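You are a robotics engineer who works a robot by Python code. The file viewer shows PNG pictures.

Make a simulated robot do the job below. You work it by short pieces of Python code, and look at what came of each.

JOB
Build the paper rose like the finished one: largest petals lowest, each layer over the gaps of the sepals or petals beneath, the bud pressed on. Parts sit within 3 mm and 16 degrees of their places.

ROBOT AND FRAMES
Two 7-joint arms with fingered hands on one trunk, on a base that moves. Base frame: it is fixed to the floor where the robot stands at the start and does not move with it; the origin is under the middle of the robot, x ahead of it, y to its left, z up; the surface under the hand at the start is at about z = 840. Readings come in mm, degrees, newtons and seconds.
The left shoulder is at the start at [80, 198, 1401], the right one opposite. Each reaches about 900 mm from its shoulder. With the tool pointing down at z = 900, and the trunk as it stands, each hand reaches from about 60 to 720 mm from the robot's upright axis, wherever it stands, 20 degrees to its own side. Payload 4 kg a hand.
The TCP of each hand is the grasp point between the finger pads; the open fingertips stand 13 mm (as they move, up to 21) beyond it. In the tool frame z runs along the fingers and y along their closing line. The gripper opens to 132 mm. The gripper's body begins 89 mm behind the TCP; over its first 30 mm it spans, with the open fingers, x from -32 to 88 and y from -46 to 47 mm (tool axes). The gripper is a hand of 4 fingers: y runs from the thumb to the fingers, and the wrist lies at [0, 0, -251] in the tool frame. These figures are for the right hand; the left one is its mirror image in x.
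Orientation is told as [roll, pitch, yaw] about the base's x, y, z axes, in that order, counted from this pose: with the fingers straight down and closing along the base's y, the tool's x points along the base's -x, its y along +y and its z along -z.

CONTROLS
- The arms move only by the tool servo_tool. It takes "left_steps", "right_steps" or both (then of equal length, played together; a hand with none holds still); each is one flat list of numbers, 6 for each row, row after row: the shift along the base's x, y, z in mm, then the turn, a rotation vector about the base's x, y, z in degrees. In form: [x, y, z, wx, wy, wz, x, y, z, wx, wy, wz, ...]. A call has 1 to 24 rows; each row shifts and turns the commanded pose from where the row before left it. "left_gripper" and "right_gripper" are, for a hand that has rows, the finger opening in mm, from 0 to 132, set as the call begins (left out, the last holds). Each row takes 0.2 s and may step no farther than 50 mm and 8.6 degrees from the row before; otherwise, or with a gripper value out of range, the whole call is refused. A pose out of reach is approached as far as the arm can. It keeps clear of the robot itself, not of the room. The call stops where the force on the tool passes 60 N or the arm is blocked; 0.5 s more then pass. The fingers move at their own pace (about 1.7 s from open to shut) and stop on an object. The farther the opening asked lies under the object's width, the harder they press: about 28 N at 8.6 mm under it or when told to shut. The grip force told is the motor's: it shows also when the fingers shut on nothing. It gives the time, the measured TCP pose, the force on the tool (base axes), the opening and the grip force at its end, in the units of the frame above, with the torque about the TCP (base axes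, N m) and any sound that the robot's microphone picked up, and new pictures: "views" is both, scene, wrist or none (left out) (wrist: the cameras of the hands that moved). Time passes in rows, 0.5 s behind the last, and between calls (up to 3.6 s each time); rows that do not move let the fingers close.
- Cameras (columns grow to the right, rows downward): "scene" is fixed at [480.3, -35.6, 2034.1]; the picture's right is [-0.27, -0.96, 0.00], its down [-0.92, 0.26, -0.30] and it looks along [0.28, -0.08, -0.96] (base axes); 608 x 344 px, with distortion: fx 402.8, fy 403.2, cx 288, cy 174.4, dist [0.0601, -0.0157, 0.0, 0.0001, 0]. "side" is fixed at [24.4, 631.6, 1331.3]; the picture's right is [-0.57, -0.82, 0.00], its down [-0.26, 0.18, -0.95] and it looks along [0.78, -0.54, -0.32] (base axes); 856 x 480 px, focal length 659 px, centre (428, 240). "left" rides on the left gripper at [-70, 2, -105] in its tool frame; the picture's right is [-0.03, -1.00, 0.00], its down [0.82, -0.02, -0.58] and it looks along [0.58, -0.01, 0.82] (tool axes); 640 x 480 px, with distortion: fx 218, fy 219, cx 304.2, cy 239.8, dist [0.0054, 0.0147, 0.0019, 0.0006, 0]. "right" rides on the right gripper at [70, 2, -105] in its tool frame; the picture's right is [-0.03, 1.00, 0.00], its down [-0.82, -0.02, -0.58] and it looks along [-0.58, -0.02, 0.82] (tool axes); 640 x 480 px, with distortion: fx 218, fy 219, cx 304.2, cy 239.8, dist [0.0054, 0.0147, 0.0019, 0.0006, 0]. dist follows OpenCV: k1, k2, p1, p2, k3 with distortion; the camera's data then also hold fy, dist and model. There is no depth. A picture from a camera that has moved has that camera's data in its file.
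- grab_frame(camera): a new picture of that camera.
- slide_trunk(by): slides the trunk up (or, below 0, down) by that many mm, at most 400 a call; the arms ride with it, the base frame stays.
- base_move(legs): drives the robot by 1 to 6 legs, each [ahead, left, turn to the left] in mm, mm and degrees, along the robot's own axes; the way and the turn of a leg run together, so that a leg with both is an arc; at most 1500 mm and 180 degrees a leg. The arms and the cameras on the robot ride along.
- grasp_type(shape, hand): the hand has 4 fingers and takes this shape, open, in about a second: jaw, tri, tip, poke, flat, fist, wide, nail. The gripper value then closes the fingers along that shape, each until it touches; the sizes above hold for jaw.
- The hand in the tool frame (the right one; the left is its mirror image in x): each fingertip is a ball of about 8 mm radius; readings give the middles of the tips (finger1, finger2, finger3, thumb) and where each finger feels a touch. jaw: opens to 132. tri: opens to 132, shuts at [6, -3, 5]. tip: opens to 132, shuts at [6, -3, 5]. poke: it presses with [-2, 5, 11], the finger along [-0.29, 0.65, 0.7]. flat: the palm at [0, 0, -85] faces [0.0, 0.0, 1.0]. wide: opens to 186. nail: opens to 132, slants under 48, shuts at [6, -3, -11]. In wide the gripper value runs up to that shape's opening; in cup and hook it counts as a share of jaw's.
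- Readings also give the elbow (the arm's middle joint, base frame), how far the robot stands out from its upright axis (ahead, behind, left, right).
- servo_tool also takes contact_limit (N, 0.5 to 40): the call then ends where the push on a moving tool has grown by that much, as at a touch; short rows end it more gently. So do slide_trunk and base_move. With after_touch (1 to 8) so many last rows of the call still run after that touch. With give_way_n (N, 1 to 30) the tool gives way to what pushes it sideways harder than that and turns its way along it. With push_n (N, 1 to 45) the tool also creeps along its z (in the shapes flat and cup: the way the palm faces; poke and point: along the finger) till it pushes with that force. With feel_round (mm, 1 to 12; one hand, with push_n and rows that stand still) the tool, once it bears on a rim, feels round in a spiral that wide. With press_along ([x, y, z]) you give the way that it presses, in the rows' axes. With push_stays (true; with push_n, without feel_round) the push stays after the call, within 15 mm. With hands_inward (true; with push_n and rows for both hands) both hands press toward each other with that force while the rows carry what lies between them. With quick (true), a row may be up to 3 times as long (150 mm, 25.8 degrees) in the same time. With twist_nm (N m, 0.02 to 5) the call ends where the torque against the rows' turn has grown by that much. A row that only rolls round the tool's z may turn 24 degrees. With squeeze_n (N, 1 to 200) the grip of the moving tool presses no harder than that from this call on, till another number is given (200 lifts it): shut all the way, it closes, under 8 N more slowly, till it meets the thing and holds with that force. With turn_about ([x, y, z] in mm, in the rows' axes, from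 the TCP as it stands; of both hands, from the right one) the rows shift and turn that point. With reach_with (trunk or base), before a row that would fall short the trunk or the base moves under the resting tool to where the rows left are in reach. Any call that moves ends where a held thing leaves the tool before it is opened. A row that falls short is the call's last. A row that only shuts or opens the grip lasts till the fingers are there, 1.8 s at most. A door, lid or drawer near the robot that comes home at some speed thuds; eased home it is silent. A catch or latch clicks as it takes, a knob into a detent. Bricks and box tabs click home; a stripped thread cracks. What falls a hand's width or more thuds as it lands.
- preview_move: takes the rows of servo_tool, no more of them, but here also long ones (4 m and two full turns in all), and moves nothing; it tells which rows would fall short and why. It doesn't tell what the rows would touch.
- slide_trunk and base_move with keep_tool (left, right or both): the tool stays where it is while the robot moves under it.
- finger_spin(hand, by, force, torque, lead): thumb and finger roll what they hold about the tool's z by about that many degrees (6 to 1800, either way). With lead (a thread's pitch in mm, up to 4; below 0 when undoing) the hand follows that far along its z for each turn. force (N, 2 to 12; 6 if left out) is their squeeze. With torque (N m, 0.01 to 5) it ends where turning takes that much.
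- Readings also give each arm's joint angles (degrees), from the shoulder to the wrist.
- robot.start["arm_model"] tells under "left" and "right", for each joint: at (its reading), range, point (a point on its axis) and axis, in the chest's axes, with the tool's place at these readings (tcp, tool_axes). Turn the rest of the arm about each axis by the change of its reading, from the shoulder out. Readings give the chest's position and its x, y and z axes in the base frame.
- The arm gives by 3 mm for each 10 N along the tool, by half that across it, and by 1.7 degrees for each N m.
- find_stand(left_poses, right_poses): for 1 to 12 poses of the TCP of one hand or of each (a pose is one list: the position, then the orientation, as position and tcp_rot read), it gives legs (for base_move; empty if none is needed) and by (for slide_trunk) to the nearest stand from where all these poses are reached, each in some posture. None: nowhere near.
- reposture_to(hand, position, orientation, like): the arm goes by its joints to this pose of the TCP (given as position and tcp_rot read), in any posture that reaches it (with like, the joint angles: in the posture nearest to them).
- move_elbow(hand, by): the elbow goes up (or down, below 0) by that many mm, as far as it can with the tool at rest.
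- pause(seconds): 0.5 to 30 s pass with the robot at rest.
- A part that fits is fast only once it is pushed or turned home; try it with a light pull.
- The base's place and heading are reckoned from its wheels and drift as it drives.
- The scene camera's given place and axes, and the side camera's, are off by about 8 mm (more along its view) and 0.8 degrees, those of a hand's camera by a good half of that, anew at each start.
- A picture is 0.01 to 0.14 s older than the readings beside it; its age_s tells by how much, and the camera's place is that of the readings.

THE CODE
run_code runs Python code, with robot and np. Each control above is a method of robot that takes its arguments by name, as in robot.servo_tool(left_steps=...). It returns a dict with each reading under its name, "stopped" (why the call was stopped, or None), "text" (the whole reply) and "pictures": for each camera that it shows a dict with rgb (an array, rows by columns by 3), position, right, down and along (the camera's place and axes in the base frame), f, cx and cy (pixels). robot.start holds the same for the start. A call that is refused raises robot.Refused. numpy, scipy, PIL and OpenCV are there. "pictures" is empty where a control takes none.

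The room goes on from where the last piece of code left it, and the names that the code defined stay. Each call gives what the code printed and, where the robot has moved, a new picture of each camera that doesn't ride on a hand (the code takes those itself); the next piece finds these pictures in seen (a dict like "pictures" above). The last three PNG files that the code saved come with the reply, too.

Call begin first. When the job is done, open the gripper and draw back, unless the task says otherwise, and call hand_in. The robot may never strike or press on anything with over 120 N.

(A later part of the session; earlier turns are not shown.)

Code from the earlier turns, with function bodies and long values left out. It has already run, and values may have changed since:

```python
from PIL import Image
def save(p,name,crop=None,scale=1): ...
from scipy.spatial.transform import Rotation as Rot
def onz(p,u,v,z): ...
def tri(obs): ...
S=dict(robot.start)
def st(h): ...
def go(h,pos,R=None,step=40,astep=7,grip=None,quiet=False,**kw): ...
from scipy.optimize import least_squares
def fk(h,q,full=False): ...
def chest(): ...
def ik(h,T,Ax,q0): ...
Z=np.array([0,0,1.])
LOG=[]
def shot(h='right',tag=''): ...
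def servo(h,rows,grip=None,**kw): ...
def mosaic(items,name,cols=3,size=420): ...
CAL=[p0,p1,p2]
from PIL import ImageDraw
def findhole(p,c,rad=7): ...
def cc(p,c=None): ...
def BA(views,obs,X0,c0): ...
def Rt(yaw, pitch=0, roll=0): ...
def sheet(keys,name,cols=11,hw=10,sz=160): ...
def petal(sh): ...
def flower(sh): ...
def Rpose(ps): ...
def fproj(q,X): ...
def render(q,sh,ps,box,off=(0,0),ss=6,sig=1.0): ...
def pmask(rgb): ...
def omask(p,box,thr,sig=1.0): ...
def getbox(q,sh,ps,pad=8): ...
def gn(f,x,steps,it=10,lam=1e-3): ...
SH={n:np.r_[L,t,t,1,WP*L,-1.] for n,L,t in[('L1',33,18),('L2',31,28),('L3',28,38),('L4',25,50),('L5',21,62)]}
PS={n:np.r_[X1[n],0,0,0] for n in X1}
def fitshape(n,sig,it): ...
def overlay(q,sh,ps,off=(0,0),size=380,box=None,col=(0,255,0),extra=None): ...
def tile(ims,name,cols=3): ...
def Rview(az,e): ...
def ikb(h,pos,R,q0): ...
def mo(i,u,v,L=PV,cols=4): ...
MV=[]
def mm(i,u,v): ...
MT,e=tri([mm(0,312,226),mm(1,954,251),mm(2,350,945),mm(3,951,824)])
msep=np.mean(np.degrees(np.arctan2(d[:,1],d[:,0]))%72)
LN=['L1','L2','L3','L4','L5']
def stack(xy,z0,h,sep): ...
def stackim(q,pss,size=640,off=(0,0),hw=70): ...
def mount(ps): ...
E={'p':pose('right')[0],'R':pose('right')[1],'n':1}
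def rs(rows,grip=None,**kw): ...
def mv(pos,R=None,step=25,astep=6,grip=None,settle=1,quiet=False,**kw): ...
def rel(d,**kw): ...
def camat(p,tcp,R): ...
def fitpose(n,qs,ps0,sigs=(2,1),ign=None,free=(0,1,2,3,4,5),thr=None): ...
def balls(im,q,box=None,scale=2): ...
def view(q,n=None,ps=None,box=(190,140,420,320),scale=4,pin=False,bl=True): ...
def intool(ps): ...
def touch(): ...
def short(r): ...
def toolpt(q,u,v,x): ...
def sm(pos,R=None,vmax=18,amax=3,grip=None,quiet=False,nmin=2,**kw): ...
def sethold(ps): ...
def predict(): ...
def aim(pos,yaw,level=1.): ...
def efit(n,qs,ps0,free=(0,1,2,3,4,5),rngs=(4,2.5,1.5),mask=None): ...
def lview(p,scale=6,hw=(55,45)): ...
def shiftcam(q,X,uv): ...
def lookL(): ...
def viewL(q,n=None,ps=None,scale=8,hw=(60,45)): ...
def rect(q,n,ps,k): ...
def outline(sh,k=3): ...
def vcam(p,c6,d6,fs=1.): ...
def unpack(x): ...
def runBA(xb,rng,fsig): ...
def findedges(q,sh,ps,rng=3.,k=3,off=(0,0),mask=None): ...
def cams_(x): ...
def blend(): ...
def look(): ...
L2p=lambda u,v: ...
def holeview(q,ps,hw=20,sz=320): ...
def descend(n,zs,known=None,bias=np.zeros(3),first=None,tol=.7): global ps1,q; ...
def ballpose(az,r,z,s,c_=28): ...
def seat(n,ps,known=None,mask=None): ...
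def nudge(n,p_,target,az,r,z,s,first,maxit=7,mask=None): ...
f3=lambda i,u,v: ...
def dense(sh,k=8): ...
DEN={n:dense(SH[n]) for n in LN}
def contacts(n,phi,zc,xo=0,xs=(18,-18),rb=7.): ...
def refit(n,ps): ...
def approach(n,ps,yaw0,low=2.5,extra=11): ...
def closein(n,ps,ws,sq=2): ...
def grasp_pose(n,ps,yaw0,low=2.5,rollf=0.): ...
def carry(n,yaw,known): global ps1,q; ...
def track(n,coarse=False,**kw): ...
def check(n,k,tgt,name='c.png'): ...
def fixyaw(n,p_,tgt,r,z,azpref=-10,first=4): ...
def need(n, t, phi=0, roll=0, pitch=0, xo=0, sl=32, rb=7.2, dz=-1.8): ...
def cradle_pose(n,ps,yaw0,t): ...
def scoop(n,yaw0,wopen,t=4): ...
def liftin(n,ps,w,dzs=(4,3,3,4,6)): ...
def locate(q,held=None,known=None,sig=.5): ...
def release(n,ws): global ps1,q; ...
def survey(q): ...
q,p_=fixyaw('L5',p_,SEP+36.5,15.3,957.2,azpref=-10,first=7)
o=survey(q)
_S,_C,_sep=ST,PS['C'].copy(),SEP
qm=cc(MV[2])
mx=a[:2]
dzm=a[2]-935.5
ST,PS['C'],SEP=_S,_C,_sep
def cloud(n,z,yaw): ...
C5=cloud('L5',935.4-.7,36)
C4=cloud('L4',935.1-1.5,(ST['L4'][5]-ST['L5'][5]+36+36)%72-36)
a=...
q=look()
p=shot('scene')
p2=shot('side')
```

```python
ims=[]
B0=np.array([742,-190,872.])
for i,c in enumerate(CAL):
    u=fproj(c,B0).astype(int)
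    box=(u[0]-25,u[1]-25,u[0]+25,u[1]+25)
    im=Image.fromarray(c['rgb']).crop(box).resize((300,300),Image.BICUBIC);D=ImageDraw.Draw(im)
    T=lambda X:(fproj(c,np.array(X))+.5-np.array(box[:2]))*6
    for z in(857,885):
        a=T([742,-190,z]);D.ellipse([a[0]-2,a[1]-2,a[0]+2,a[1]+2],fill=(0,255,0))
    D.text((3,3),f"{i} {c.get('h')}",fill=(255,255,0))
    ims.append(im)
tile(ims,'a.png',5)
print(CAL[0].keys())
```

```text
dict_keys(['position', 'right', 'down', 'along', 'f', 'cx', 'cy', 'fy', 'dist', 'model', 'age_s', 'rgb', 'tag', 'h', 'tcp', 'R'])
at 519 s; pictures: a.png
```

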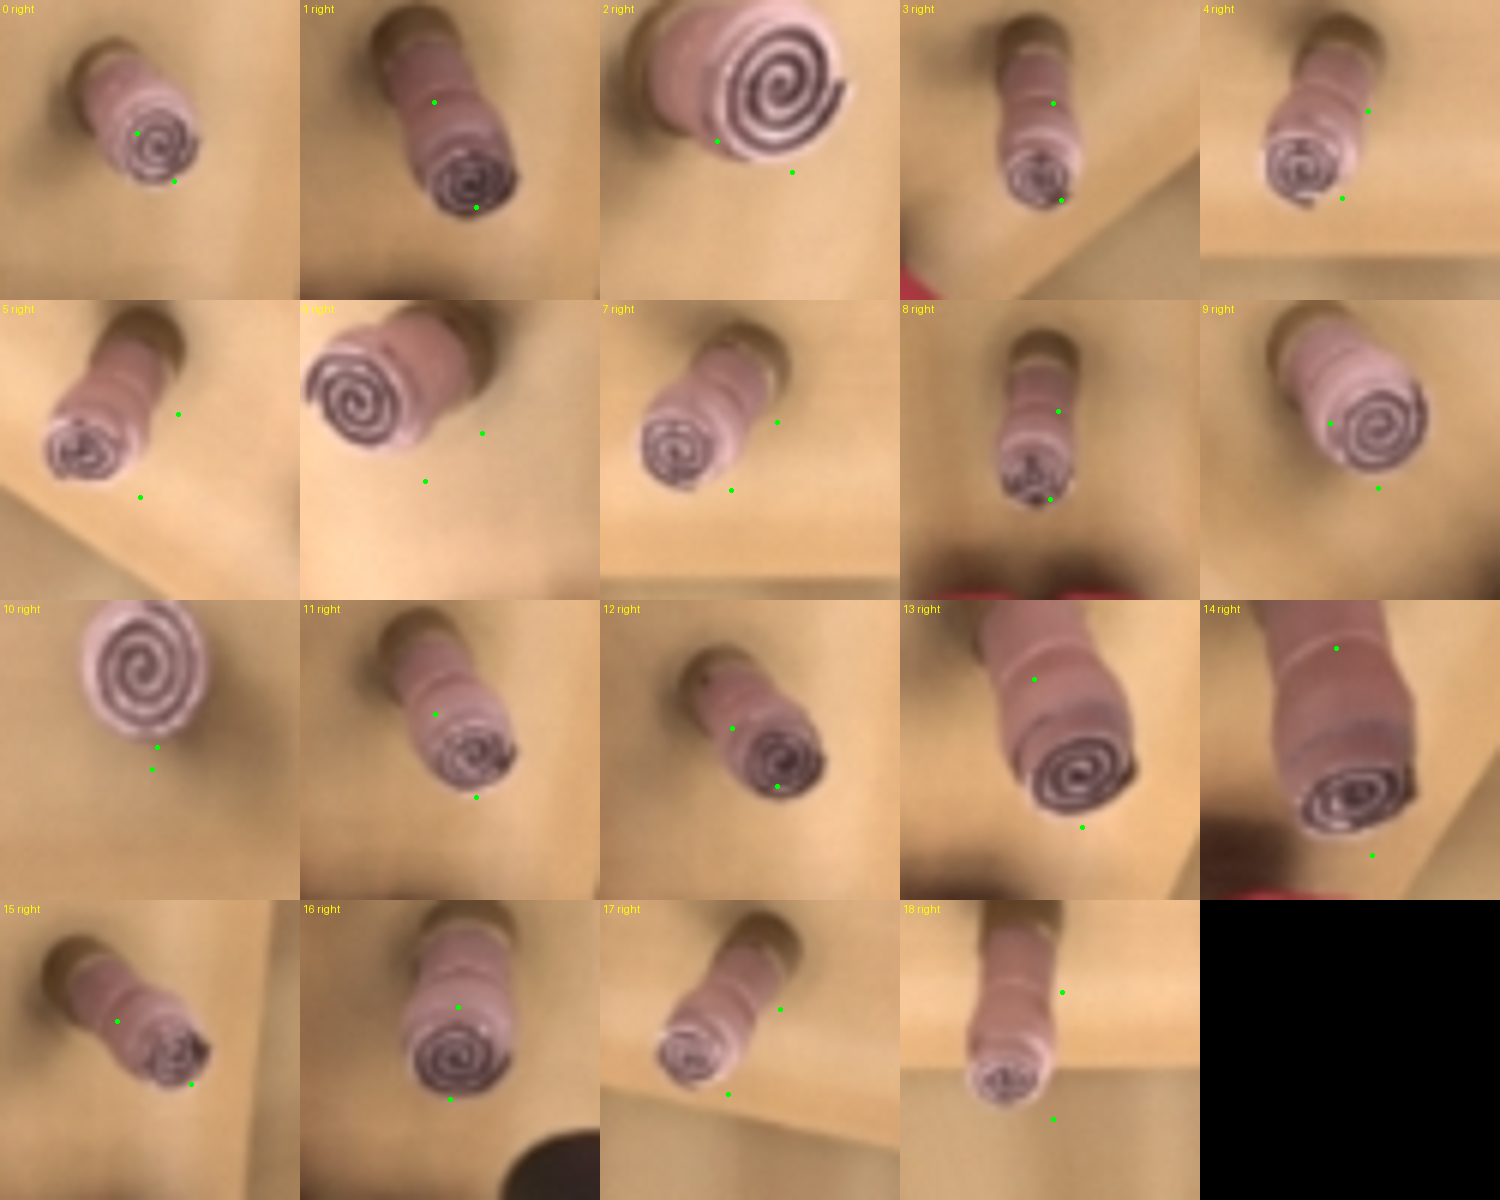

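```python
pts={0:(160,145),1:(177,183),2:(180,86),3:(141,178),4:(103,170),5:(83,152),6:(56,102),7:(77,152),9:(178,127),10:(144,70),11:(176,153),12:(186,162),13:(180,176),14:(156,198),16:(158,158)}
obs=[]
for i,(a,b) in pts.items():
    c=CAL[i];u=fproj(c,B0).astype(int)
    obs.append((cc(c),u[0]-25+a/6-.5,u[1]-25+b/6-.5))
BT,res=tri(obs);print(BT,res)
ims=[]
for i in [1,2,3,4,8,13,14,18,16,5]:
    c=cc(CAL[i]);u=fproj(c,BT-[0,0,18]).astype(int)
    box=(u[0]-35,u[1]-35,u[0]+35,u[1]+35);sc=5
    im=Image.fromarray(c['rgb']).crop(box).resize((70*sc,70*sc),Image.BICUBIC);D=ImageDraw.Draw(im)
    T=lambda X:(fproj(c,np.array(X))+.5-np.array(box[:2]))*sc
    d=BT-c['position'];s=np.cross(d,Z);s/=np.linalg.norm(s)
    for dz in range(0,45,5):
        for k in(-1,1):
            a=T(BT-[0,0,dz]+k*7*s);D.ellipse([a[0]-1.5,a[1]-1.5,a[0]+1.5,a[1]+1.5],fill=(0,255,0))
    D.text((3,3),f"{i}",fill=(255,255,0))
    ims.append(im)
tile(ims,'a.png',4)
```

```text
[ 744.35 -189.93  885.46] [1.4, 0.9, 1.0, 0.2, 1.1, 0.9, 0.5, 0.5, 0.8, 1.2, 1.5, 1.1, 0.4, 1.1, 0.8]
at 519 s; pictures: a.png
```

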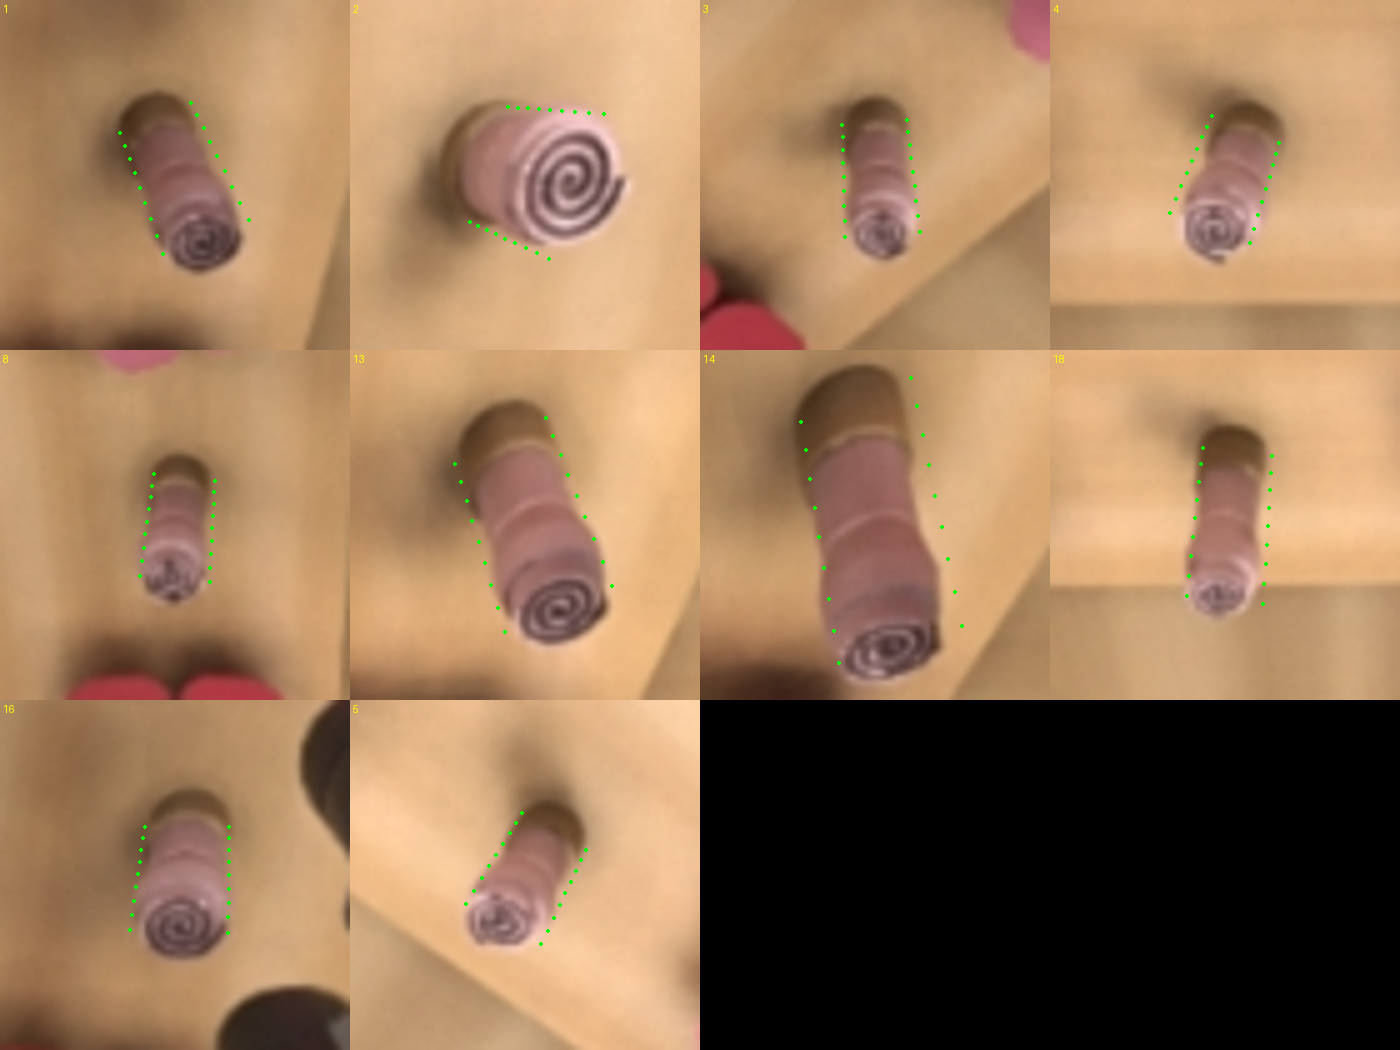

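```python
allq=[]
def collect(o,name,depth=0):
    if isinstance(o,dict) and 'rgb' in o and 'position' in o:
        if o['rgb'].shape[:2]==(480,640): allq.append((name,o))
    elif depth<3 and isinstance(o,dict):
        for k,v in o.items(): collect(v,f"{name}[{k!r}]",depth+1)
    elif depth<3 and isinstance(o,(list,tuple)):
        for k,v in enumerate(o[:400]): collect(v,f"{name}[{k}]",depth+1)
for k,v in list(globals().items()):
    if k not in('allq','obs') and not k.startswith('_'): collect(v,k)
FB=np.array([897.3,-350.3,965.8]);L=[];seenid=set()
for n,c in allq:
    if id(c['rgb']) in seenid: continue
    seenid.add(id(c['rgb']))
    c=c if c.get('h')=='done' else cc(c)
    u=fproj(c,FB);d=FB-c['position']
    if d@c['along']>0 and 20<u[0]<620 and 20<u[1]<460: L.append((np.linalg.norm(d),n,c,u))
L.sort(key=lambda a:a[0]);print(len(allq))
ims=[]
for d,n,c,u in L[:12]:
    print(round(d),n,u,c['position'])
    u=u.astype(int);box=(u[0]-35,u[1]-35,u[0]+35,u[1]+35)
    im=Image.fromarray(c['rgb']).crop(box).resize((350,350),Image.BICUBIC);ImageDraw.Draw(im).text((3,3),n,fill=(255,255,0));ims.append(im)
tile(ims,'a.png',4)
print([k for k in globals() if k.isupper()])
```

```text
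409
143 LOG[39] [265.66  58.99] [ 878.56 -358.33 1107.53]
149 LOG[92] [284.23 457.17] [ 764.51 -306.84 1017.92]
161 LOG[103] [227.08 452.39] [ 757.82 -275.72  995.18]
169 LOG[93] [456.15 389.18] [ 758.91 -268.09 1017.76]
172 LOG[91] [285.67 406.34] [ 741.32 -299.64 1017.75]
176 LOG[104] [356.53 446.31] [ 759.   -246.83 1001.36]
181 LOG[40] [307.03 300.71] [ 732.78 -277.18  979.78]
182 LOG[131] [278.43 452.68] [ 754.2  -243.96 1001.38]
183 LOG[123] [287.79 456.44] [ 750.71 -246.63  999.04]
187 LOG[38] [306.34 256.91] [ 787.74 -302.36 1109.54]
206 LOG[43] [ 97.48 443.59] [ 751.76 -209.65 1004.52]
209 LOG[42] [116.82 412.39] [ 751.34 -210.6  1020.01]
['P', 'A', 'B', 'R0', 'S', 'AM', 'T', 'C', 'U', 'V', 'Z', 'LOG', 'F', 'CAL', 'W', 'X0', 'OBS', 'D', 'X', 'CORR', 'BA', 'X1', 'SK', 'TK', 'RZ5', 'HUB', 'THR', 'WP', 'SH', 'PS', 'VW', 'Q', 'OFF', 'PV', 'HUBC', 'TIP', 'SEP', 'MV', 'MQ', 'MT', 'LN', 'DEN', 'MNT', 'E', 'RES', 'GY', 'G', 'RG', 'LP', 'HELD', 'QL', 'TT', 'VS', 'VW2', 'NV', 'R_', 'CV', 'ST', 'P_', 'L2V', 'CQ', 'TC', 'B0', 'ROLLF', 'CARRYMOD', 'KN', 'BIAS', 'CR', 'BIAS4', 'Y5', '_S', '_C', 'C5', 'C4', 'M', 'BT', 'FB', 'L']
at 519 s; pictures: a.png
```

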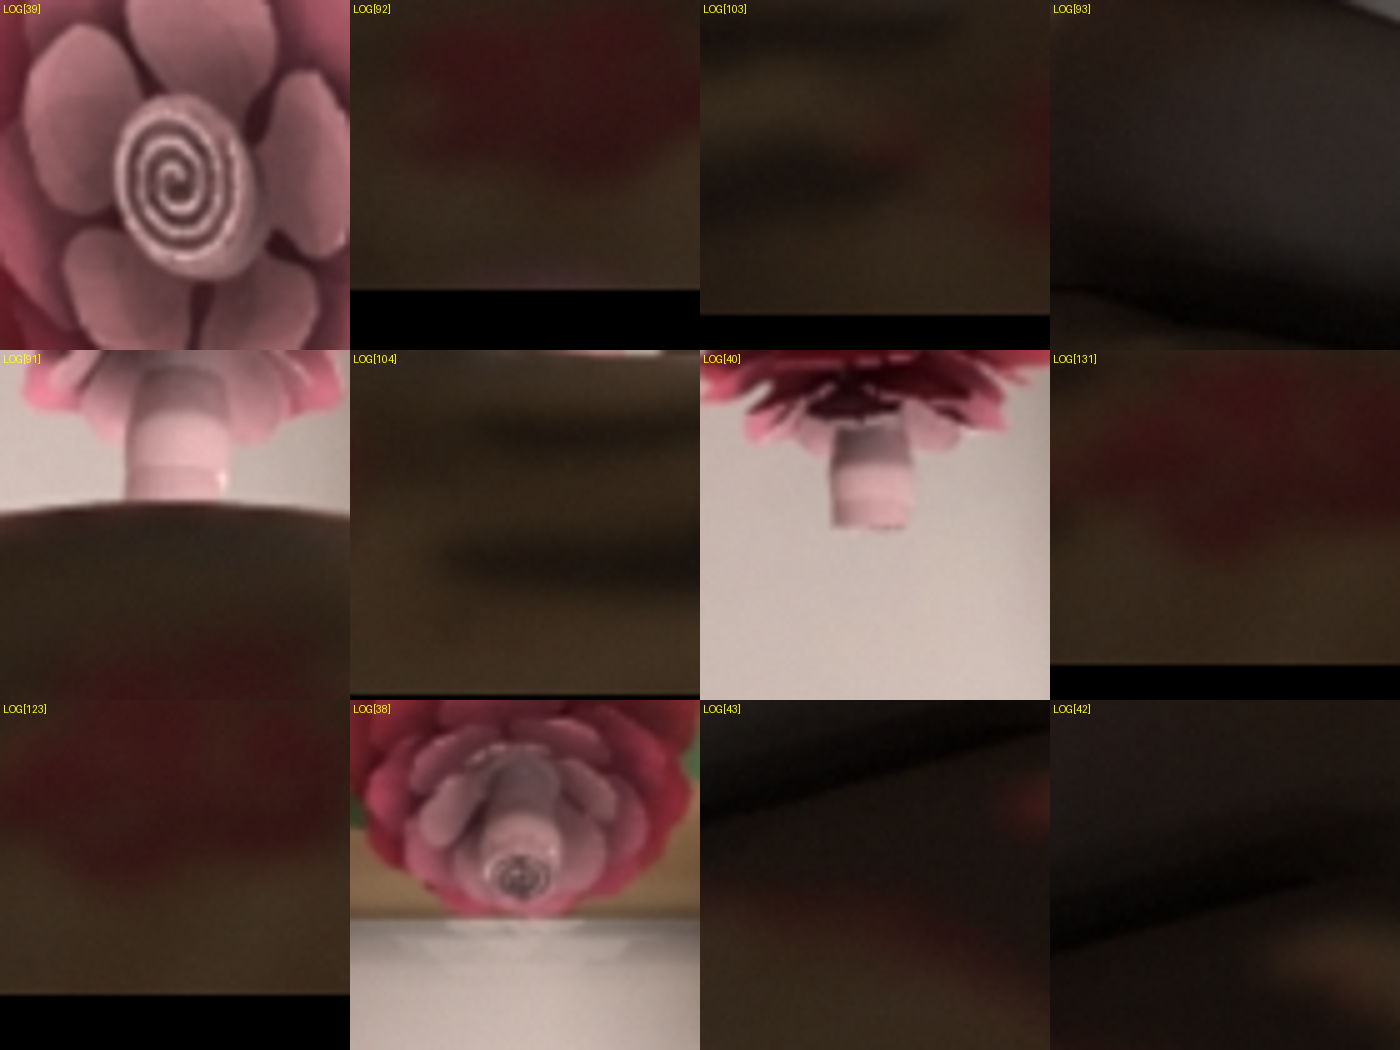

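```python
from scipy.ndimage import map_coordinates
def rect(c,ctr,half=10,N=400):
    g=np.linspace(-half,half,N);Xg,Yg=np.meshgrid(g,-g)   # right=+x, up=+y
    W_=np.stack([ctr[0]+Xg,ctr[1]+Yg,np.full_like(Xg,ctr[2])],-1);uv=fproj(c,W_)
    return np.stack([map_coordinates(c['rgb'][...,k].astype(float),[uv[...,1],uv[...,0]],order=3) for k in range(3)],-1).clip(0,255).astype(np.uint8)
c39=LOG[39] if LOG[39].get('h')=='done' else cc(LOG[39])
u=fproj(c39,FB).astype(int);f0=onz(c39,u[0]-35+178/5-.5,u[1]-35+183/5-.5,965.8);print(f0)
ims=[Image.fromarray(rect(c39,f0)),Image.fromarray(rect(c39,np.array([897.3,-350.3,950]),45))]
for i in(2,10,6):
    c=cc(CAL[i]);u=fproj(CAL[i],B0_ if 0 else np.array([742,-190,872.])).astype(int);a,b=pts[i]
    ims.append(Image.fromarray(rect(c,onz(c,u[0]-25+a/6-.5,u[1]-25+b/6-.5,885.5))))
q=look();ims.append(Image.fromarray(rect(q,np.array([730.3,121.9,950]),45)))
tile(ims,'a.png',3)
print({k:v for k,v in ST.items()} if isinstance(ST,dict) else ST)
```

```text
[ 897.46 -350.06  965.8 ]
{'L1': array([729.94, 121.9 , 922.59,  -0.2 ,   0.25,  85.  ]), 'L2': array([729.94, 121.9 , 925.29,   0.19,   0.03,  48.73]), 'L3': array([730.34, 121.9 , 930.69,  -0.02,   0.24,  83.42]), 'L4': array([730.54, 121.7 , 934.99,   0.  ,  -0.32,  53.45]), 'L5': array([728.8 , 121.61, 935.17,   0.3 ,  -0.08,  94.34])}
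at 519 s; pictures: a.png
```

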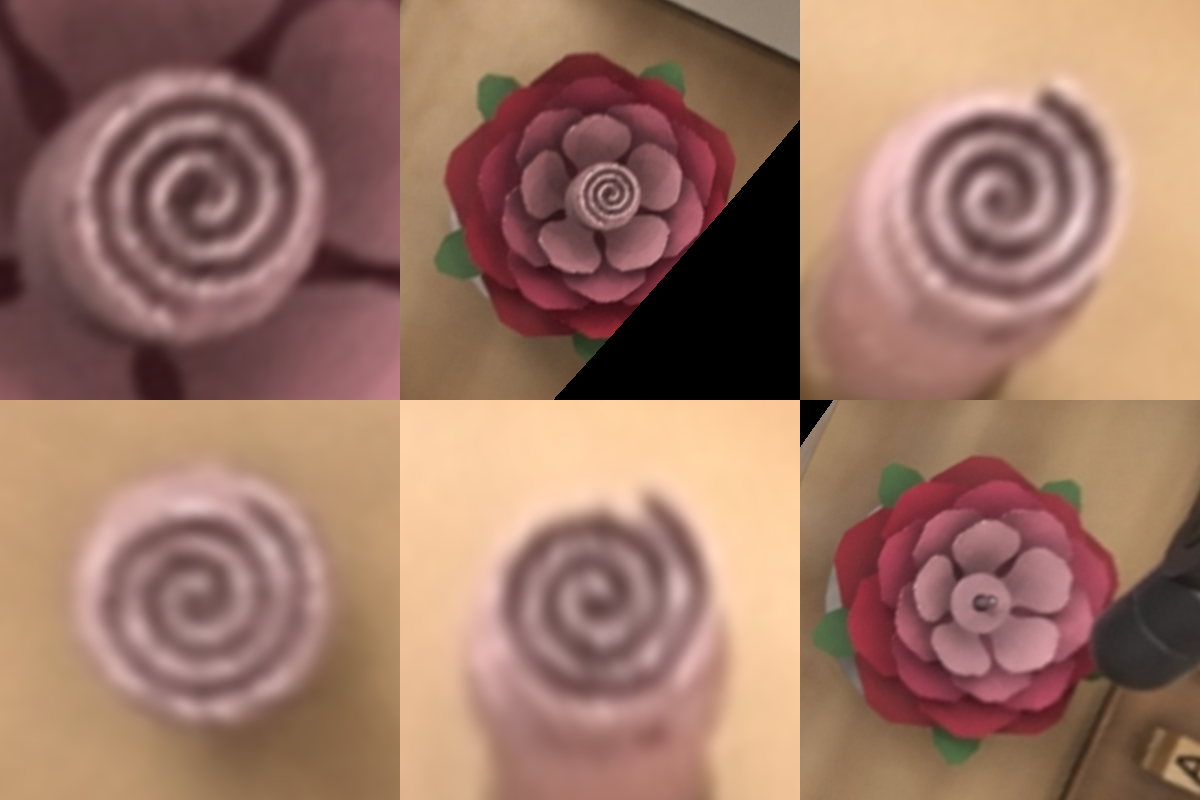

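```python
def polar(c,ctr,rs_=np.arange(.8,5.0,.1)):
    th=np.radians(np.arange(360));W_=np.stack([ctr[0]+np.outer(rs_,np.cos(th)),ctr[1]+np.outer(rs_,np.sin(th)),np.full((len(rs_),360),ctr[2])],-1);uv=fproj(c,W_)
    a=map_coordinates(c['rgb'].astype(float).mean(2),[uv[...,1],uv[...,0]],order=3);return a,rs_,th
def spiral(c,ctr,pitch=None):
    best=None
    for p_ in([pitch] if pitch else np.arange(1.5,2.3,.04)):
      for dx in np.arange(-.8,.81,.1):
        for dy in np.arange(-.8,.81,.1):
            a,r_,th=polar(c,ctr+[dx,dy,0]);a=(a-a.mean())/a.std()
            z=(a*np.exp(1j*(th[None]-2*np.pi*(r_[:,None]-3)/p_))).mean()
            if best is None or abs(z)>best[0]: best=(round(abs(z),3),round(np.degrees(np.angle(z)),1),round(p_,2),ctr+[dx,dy,0])
    return best
print(spiral(c39,f0))
for i in(2,10,6):
    c=cc(CAL[i]);u=fproj(CAL[i],np.array([742,-190,872.])).astype(int);a,b=pts[i]
    print(i,spiral(c,onz(c,u[0]-25+a/6-.5,u[1]-25+b/6-.5,885.5)))
# finished rose sepals / L5 direction
for nm in('MV','MQ','MT','RES'):
    v=globals()[nm];print(nm,type(v),str(v)[:600] if nm!='MV' and nm!='MQ' else '')
```

```text
(np.float64(0.626), np.float64(-35.1), np.float64(1.94), array([ 897.66, -349.96,  965.8 ]))
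2 (np.float64(0.586), np.float64(145.4), np.float64(1.94), array([ 743.47, -190.13,  885.5 ]))
10 (np.float64(0.565), np.float64(145.7), np.float64(1.94), array([ 745.22, -190.58,  885.5 ]))
6 (np.float64(0.548), np.float64(148.6), np.float64(1.9), array([ 743.98, -189.42,  885.5 ]))
MV <class 'list'> 
MQ <class 'list'> 
MT <class 'numpy.ndarray'> [ 897.03 -351.19  965.83]
RES <class 'list'> [array([-1.6 , -0.2 , -0.1 ,  0.32,  0.16,  0.02]), array([0.24, 0.43, 0.15, 0.32, 0.16, 0.02]), array([ 1.04, -0.17, -0.15,  0.35,  0.36,  0.02]), array([ 0.44, -0.17, -0.75, -0.3 ,  0.04,  0.02]), array([-0.16,  0.33, -0.15, -0.3 ,  0.04,  0.02]), array([-0.47,  1.53,  0.12, -0.3 ,  0.04,  0.06]), array([ 0.28,  1.39,  0.7 ,  0.1 , -0.01,  0.06]), array([-0.5 , -1.2 , -0.8 ,  0.01,  0.1 , -0.  ]), array([0. , 1.1, 0.6, 0. , 0. , 0. ]), array([ 0.73, -0.31,  0.37, -0.06,  0.06, -0.07]), array([ 0.96, -0.  , -0.56,  0.41, -0.03,  0.13]), array([ 0.25,  1.08, -0.18,  0.03,  0.13, -0.22]), array
at 519 s; pictures: none, as the robot has not moved
```

```python
for r_,z_ in((9,941.),(11,943.),(13,945.)):
    a,_,th=polar(c39,np.array([897.2,-350.5,z_]),np.array([r_-.5,r_,r_+.5]));a=a.mean(0);z=((a-a.mean())*np.exp(5j*th)).mean()
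    a2,_,th=polar(q,np.array([730.3,121.9,z_]),np.array([r_-.5,r_,r_+.5]));a2=a2.mean(0);z2=((a2-a2.mean())*np.exp(5j*th)).mean()
    print(r_,np.degrees(np.angle(z))/5%72,np.degrees(np.angle(z2))/5%72)
print(robot.start['arm_model']['right'] if 0 else '')
```

```text
9 9.657748738839874 21.215052977787074
11 25.39235729012284 23.45005769071816
13 21.475677968001083 22.812576813071146
at 519 s; pictures: none, as the robot has not moved
```

```python
YP=-45.
def tcp_for(Bp,R,tool=(18,0,5)): return np.array(Bp)-R@np.array(tool,float)
Rp=Rt(YP)
sm(tcp_for([BT[0],BT[1],975],Rp),Rp,vmax=30,grip=30)
sm(tcp_for([BT[0],BT[1],915],Rp),Rp,vmax=15)
def viewB(q,top=None,ax=Z,box=(215,150,395,310),scale=5,bl=True):
    box=np.array(box);im=Image.fromarray(q['rgb']).crop(tuple(box));im=im.resize((im.width*scale,im.height*scale),Image.BICUBIC);D=ImageDraw.Draw(im)
    T=lambda X:(fproj(q,np.array(X))+.5-box[:2])*scale
    if top is not None:
        a=np.cross(ax,[1,0,0.]);a/=np.linalg.norm(a);b=np.cross(ax,a)
        for dz,r in((0,5.6),(28.6,5.4)):
            for th in np.linspace(0,6.283,25):
                p=T(top-dz*ax+r*(a*np.cos(th)+b*np.sin(th)));D.ellipse([p[0]-1,p[1]-1,p[0]+1,p[1]+1],fill=(0,255,0))
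        p=T(top);D.ellipse([p[0]-2,p[1]-2,p[0]+2,p[1]+2],fill=(0,255,0))
    if bl: balls(im,q,box,scale)
    return im
q=look();BV=[q];viewB(q,BT).save('a.png');save(q,'r.png',scale=1.5)
print(spiral(q,BT,1.94))
```

```text
est [ 757.31 -202.81  980.23] [  0.   -0.1 -44.5] | right pos [ 757.6 -203.   980.5] rot [  0.   -0.1 -44.5] F [-1.   0.   0.4] w 30.9 gf 0.1 stop None
est [ 757.36 -202.09  920.04] [ -0.    0.1 -45.1] | right pos [ 757.7 -201.4  920.1] rot [  0.    0.1 -45.1] F [ 0.4  0.4 -0.3] w 30.9 gf 0.0 stop None
(np.float64(0.537), np.float64(146.4), 1.94, array([ 743.75, -190.13,  885.46]))
at 524 s; pictures: scene, side, a.png, r.png
```

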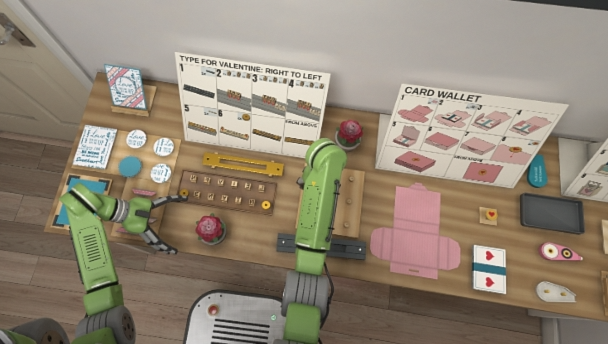

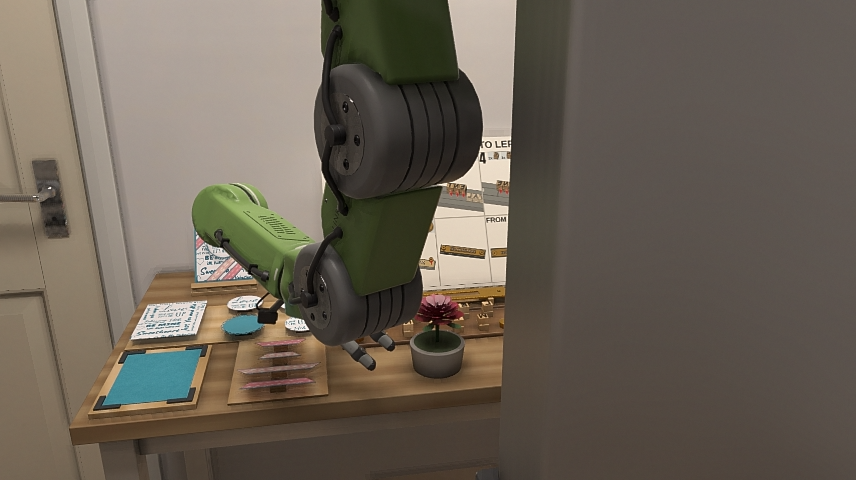

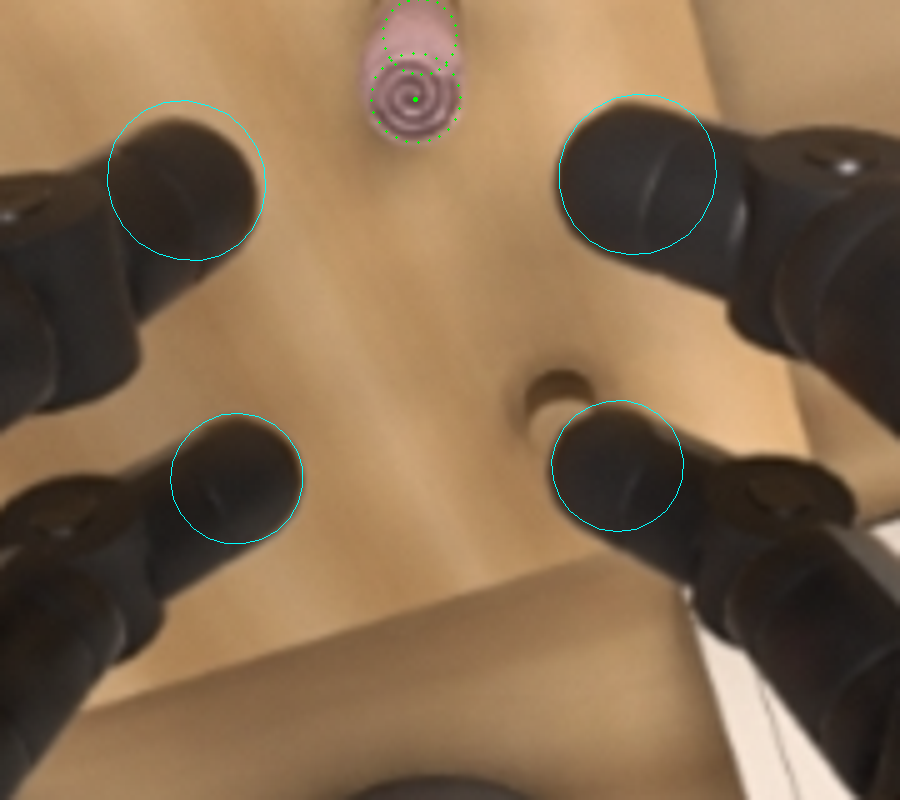

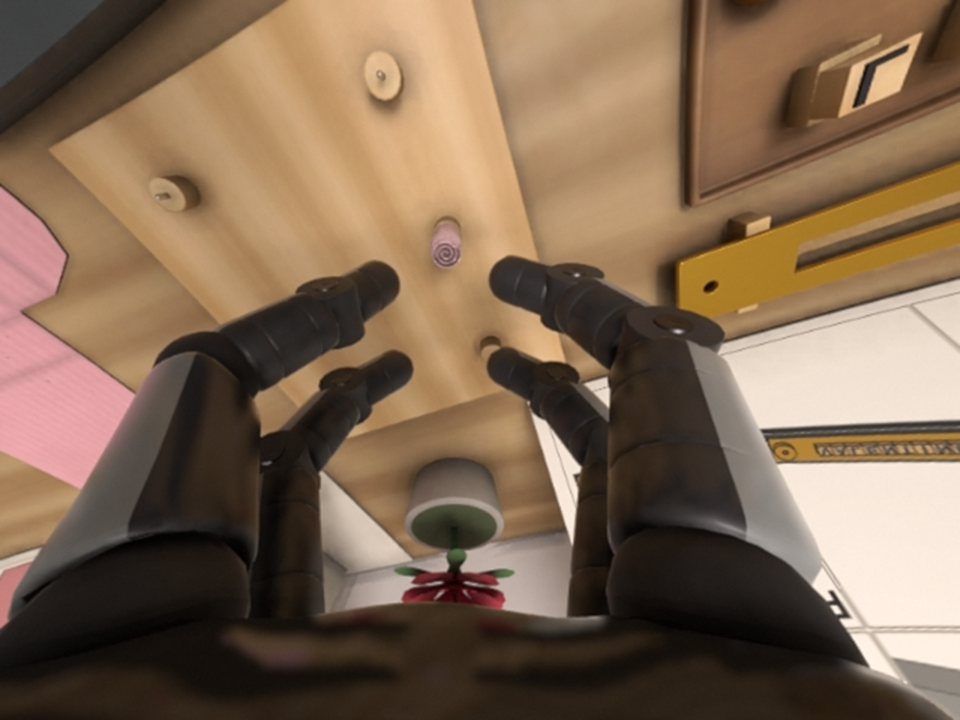

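```python
BT=np.array([744.1,-190.0,885.5])
sm(tcp_for([BT[0],BT[1],897],Rp),Rp,vmax=8,grip=22)
q=look();BV.append(q);s1=spiral(q,BT,1.94);print(s1)
sm(tcp_for([BT[0],BT[1],885.5],Rp),Rp,vmax=5)
q=look();BV.append(q);s2=spiral(q,BT,1.94);print(s2)
print('tool',q['R'].T@(s2[3]-q['tcp']))
viewB(q,s2[3],box=(245,160,365,240),scale=8).save('a.png')
```

```text
est [ 757.54 -202.94  901.73] [ -0.    0.1 -45.1] | right pos [ 758.4 -203.2  901.4] rot [  0.    0.1 -45.1] F [ 0.6  0.6 -0.1] w 23.6 gf 0.0 stop None
(np.float64(0.546), np.float64(143.0), 1.94, array([ 744.4, -189.9,  885.5]))
est [ 756.73 -202.81  890.46] [  0.3  -0.2 -45.1] | right pos [ 756.6 -202.9  890.4] rot [  0.3  -0.2 -45.1] F [-0.2  0.  -0.8] w 23.7 gf 0.1 stop None
(np.float64(0.587), np.float64(143.4), 1.94, array([ 744.2, -189.9,  885.5]))
tool [18.28  0.23  4.82]
at 526 s; pictures: scene, side, a.png
```

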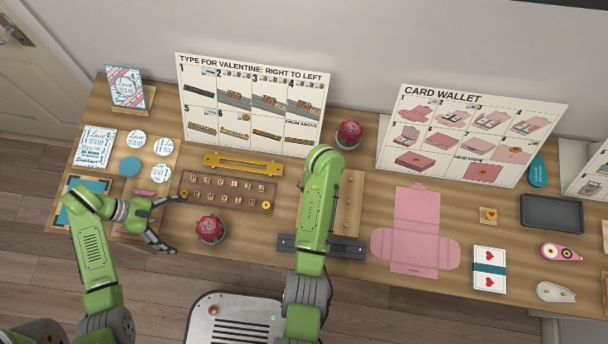

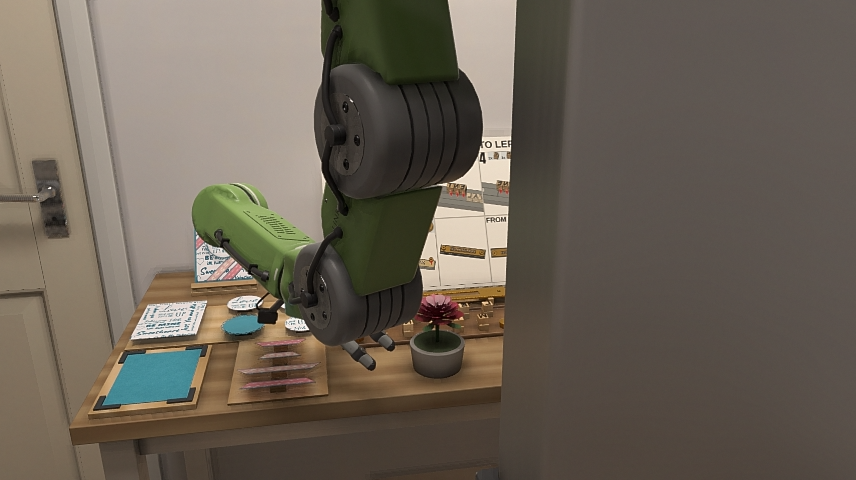

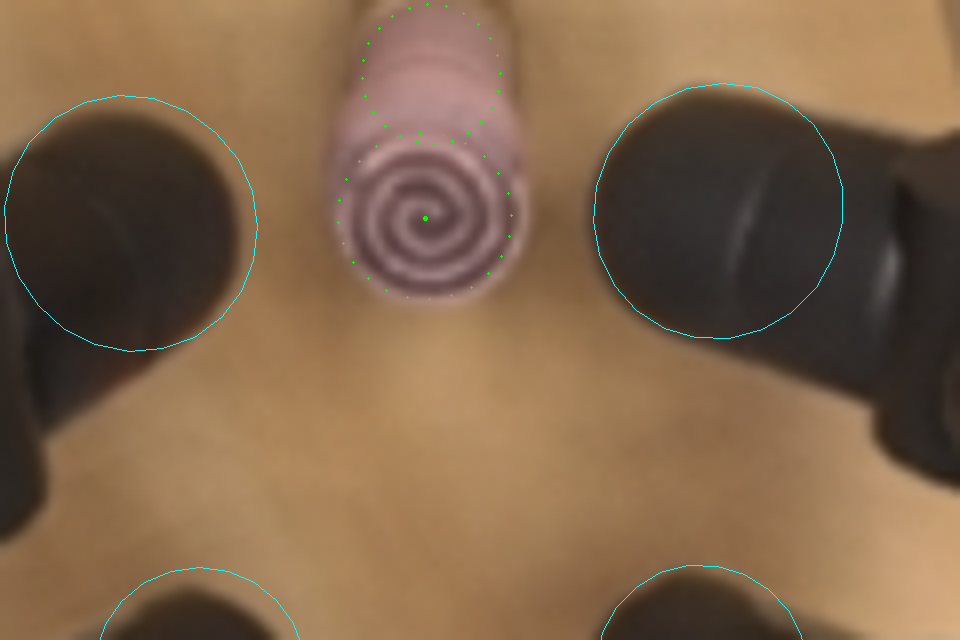

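```python
def ballfit(q,w=None,verbose=False):
    # fit near-pair ball centres in the tool frame (z fixed 5)
    w=S['right_grip_width'] if w is None else w
    g=q['rgb'].astype(float).mean(2);out=[]
    for sgn in(-1,1):
        c=np.array([18,sgn*(w/2+8),5.,7.3])
        for it in range(3):
            C_=q['tcp']+q['R']@c[:3];d=C_-q['position'];d/=np.linalg.norm(d)
            a=-sgn*q['R'][:,1];a=a-d*(a@d);a/=np.linalg.norm(a);b=np.cross(d,a);b*=np.sign(b@q['R'][:,0])
            ths=np.radians(np.arange(-55,86,7));rr=np.arange(-2,2.01,.05);P_=[]
            for th in ths:
                e=a*np.cos(th)+b*np.sin(th);uv=fproj(q,C_+np.outer(c[3]+rr,e));v=map_coordinates(g,[uv[:,1],uv[:,0]],order=3);k=np.argmax(np.gradient(v))
                if 2<k<len(rr)-3: P_.append(C_+(c[3]+rr[k])*e)
            D_=np.array(P_)-q['position'];D_/=np.linalg.norm(D_,axis=1)[:,None]
            def f(x):
                C2=q['tcp']+q['R']@np.array([x[0],x[1],5.])-q['position']
                return np.r_[np.linalg.norm(np.cross(D_,C2),axis=1)-x[2],(x[2]-7.4)*.5]
            r=least_squares(f,[c[0],c[1],c[3]],loss='soft_l1',f_scale=.1);c=np.array([r.x[0],r.x[1],5,r.x[2]])
        out.append(c)
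    return np.array(out)
for q_ in BV: print(ballfit(q_,30.9 if q_ is BV[0] else 23.6))
```

```text
[[ 17.85 -24.08   5.     7.73]
 [ 17.85  22.38   5.     7.71]]
[[ 17.7  -19.65   5.     7.74]
 [ 17.53  17.86   5.     7.87]]
[[ 17.8  -19.6    5.     7.66]
 [ 17.6   18.72   5.     7.83]]
at 526 s; pictures: none, as the robot has not moved
```

```python
def spiral2(c,ctr,rng=1.0):
    rs_=np.arange(.8,5.0,.15)
    def sc(x):
        a,r_,th=polar(c,ctr+[x[0],x[1],0],rs_);a=(a-a.mean())/a.std()
        return (a*np.exp(1j*(th[None]-2*np.pi*(r_[:,None]-3)/1.94))).mean()
    g=np.arange(-rng,rng+.01,.4);x0=max(((abs(sc((a,b))),a,b) for a in g for b in g))[1:]
    from scipy.optimize import minimize
    r=minimize(lambda x:-abs(sc(x)),x0,method='Nelder-Mead',options=dict(xatol=.01,fatol=1e-4,initial_simplex=np.array(x0)+np.array([[0,0],[.2,0],[0,.2]])))
    z=sc(r.x);return ctr+[r.x[0],r.x[1],0],abs(z),np.degrees(np.angle(z))
mv(E['p']+E['R']@np.array([.5,1.0,0])+[0,0,-7.5],Rp,step=2.5,grip=17)
robot_r=rs([[0]*6]*2,17)
q=look();BV.append(q);s=spiral2(q,BT);print(s,'tool',q['R'].T@(s[0]-q['tcp']));print(ballfit(q),st('right'))
viewB(q,s[0],box=(245,160,365,240),scale=8,bl=False).save('a.png')
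```

```text
est [ 757.51 -201.91  883.13] [  0.    0.1 -45. ] | right pos [ 757.8 -201.9  883.4] rot [  0.    0.1 -45. ] F [-0.1  0.4  0.7] w 17.0 gf 0.1 stop None
(array([ 744.44, -189.48,  885.5 ]), np.float64(0.5779765136933621), np.float64(141.37478773197407)) tool [18.14 -0.41 -2.31]
[[ 18.01 -16.83   5.     7.51]
 [ 18.04  16.42   5.     7.67]] right pos [ 757.8 -201.9  883.3] rot [  0.    0.1 -45. ] F [ 0.4 -0.1  0. ] w 17.0 gf 0.1 stop None
at 528 s; pictures: scene, side, a.png
```

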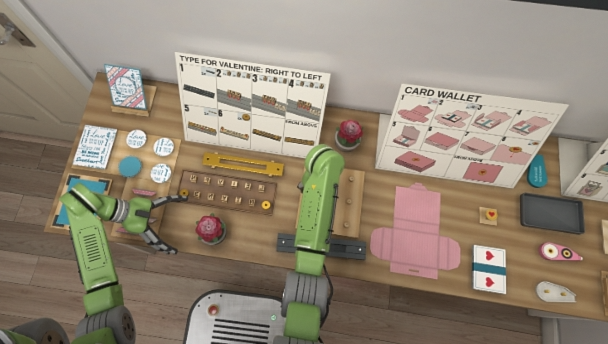

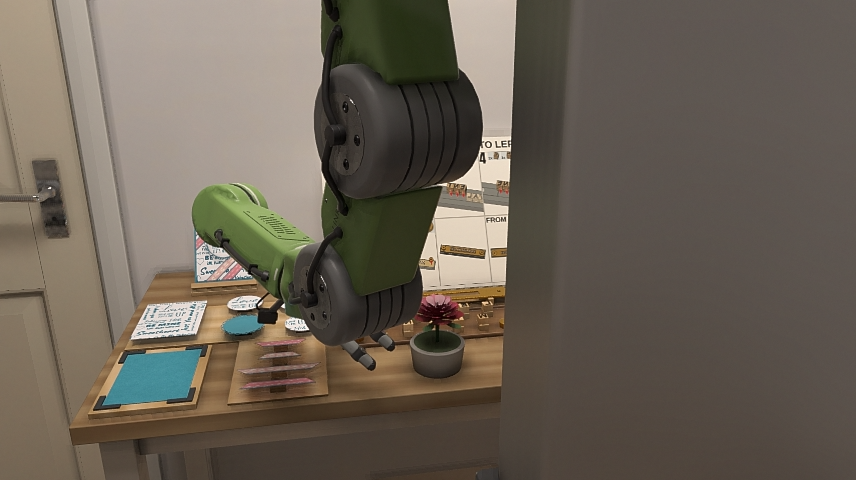

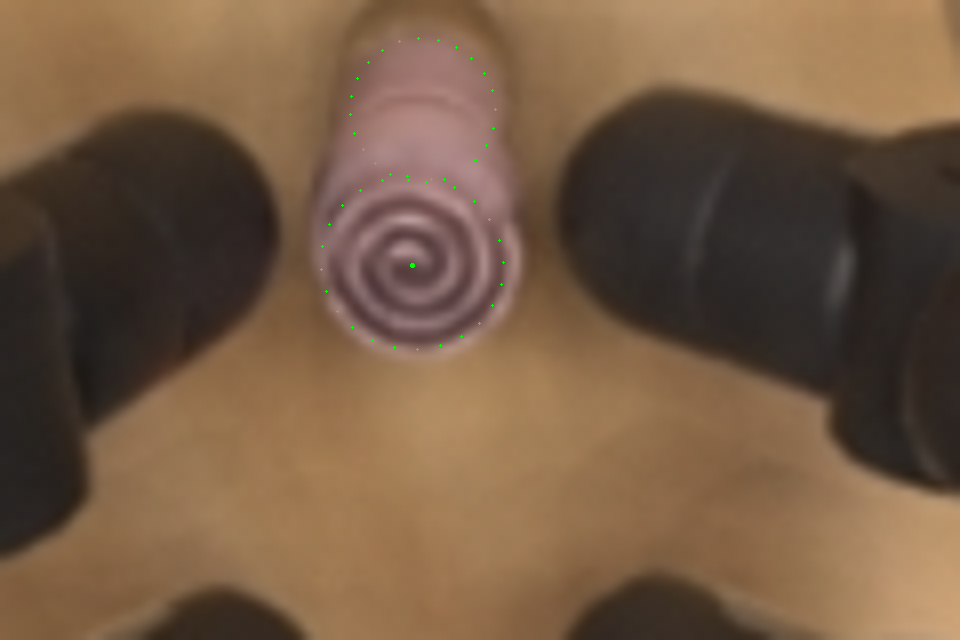

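```python
def budtop(q,guess,z=None,rng=1.0):
    # spiral centre in the tool frame, on the plane tool z = guess[2]
    qq=dict(q);Rq=q['R']
    # express camera in a frame with tool axes flipped to z up (x->x, y->-y, z->-z)
    Fm=np.diag([1,-1,-1.]);M_=Fm@Rq.T
    qq['position']=M_@(q['position']-q['tcp'])
    for k in('right','down','along'): qq[k]=M_@q[k]
    c,a,ph=spiral2(qq,Fm@np.array(guess,float),rng);return Fm@c,round(a,2),round(ph,1)
G0=np.array([18.14,-.41,-2.31]);print(budtop(q,G0))
rs([[0]*6]*3,8,squeeze_n=2);print(st('right'),touch(),S['t'])
ims=[];g=G0
for k in range(5):
    q=look();b=budtop(q,g);g=b[0];print(S['t'],b,S['right_grip_width'],S['right_grip_force']);ims.append(viewB(q,None,box=(255,160,345,220),scale=5,bl=False))
    if np.linalg.norm(g-G0)>1.5: rs([[0]*6]*2,18);print('opened');break
tile(ims,'a.png',3);print(S['text'])
```

```text
(array([18.14, -0.42, -2.31]), np.float64(0.58), np.float64(5.8))
right pos [ 757.8 -201.9  883.4] rot [  0.    0.1 -45. ] F [ 0.8 -0.3 -0.2] w 10.0 gf 2.3 stop None ['right_touch: [[17.8, 5.8, 4.9], -, -, [19.9, -6.4, 4.8]]'] 529.2
529.2 (array([17.81, -0.75, -2.31]), np.float64(0.61), np.float64(5.4)) 10.0 2.3
529.2 (array([17.81, -0.75, -2.31]), np.float64(0.61), np.float64(5.8)) 10.0 2.3
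529.2 (array([17.82, -0.75, -2.31]), np.float64(0.61), np.float64(5.4)) 10.0 2.3
529.2 (array([17.82, -0.74, -2.31]), np.float64(0.61), np.float64(5.7)) 10.0 2.3
529.2 (array([17.81, -0.74, -2.31]), np.float64(0.61), np.float64(5.6)) 10.0 2.3
t: 529.2
left_position: [769.3, 214.0, 914.6]
left_tcp_rot: [0.1, 44.1, 67.3]
left_ft_force: [-0.6, -1.0, -0.5]
left_mean force: [0.1, 0.35, -0.01]
left_moment: [0.0, 0.02, 0.01]
left_grip_width: 131.9
left_grip_force: 0.1
left_shape: jaw
left_fingertips: [[-18.2, 74.1, 5.1], [18.6, 73.3, 4.8], [17.8, -74.4, 5.6], [-17.6, -73.8, 5.0]]
left_joint angles: [25.8, -15.4, 27.2, 84.5, 163.6, 146.7, -73.7]
left_elbow: [528.3, 360.5, 1099.6]
right_position: [757.8, -201.9, 883.4]
right_tcp_rot: [0.0, 0.1, -45.0]
right_ft_force: [0.8, -0.3, -0.2]
right_mean force: [0.06, 0.15, 0.24]
right_moment: [-0.01, 0.0, 0.03]
right_grip_width: 10.0
right_grip_force: 2.3
right_shape: jaw
right_fingertips: [[18.7, 11.3, 4.7], [-18.2, 10.4, 4.8], [-18.1, -10.8, 4.3], [19.0, -12.5, 4.9]]
right_touch: [[17.8, 5.8, 4.9], -, -, [19.9, -6.4, 4.8]]
right_joint angles: [2.9, 6.6, 28.3, 62.3, 139.0, 120.3, 68.1]
right_elbow: [480.3, -69.6, 1133.7]
right joints allow a turn about the tool's z of: [100.0, -250.0]
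trunk travel left (down, up): [-826.0, 14.0]
robot x, y, heading: [353.6, 209.8, -22.7]
stands out: [595.0, 275.0, 406.0, 281.0]
chest position: [355.8, 208.8, 1416.9]
chest axes: [[0.9204, -0.391, -0.0019], [0.391, 0.9204, -0.0001], [0.0018, -0.0006, 1.0]]
stops so far: 1
at 529 s; pictures: scene, side, a.png
```

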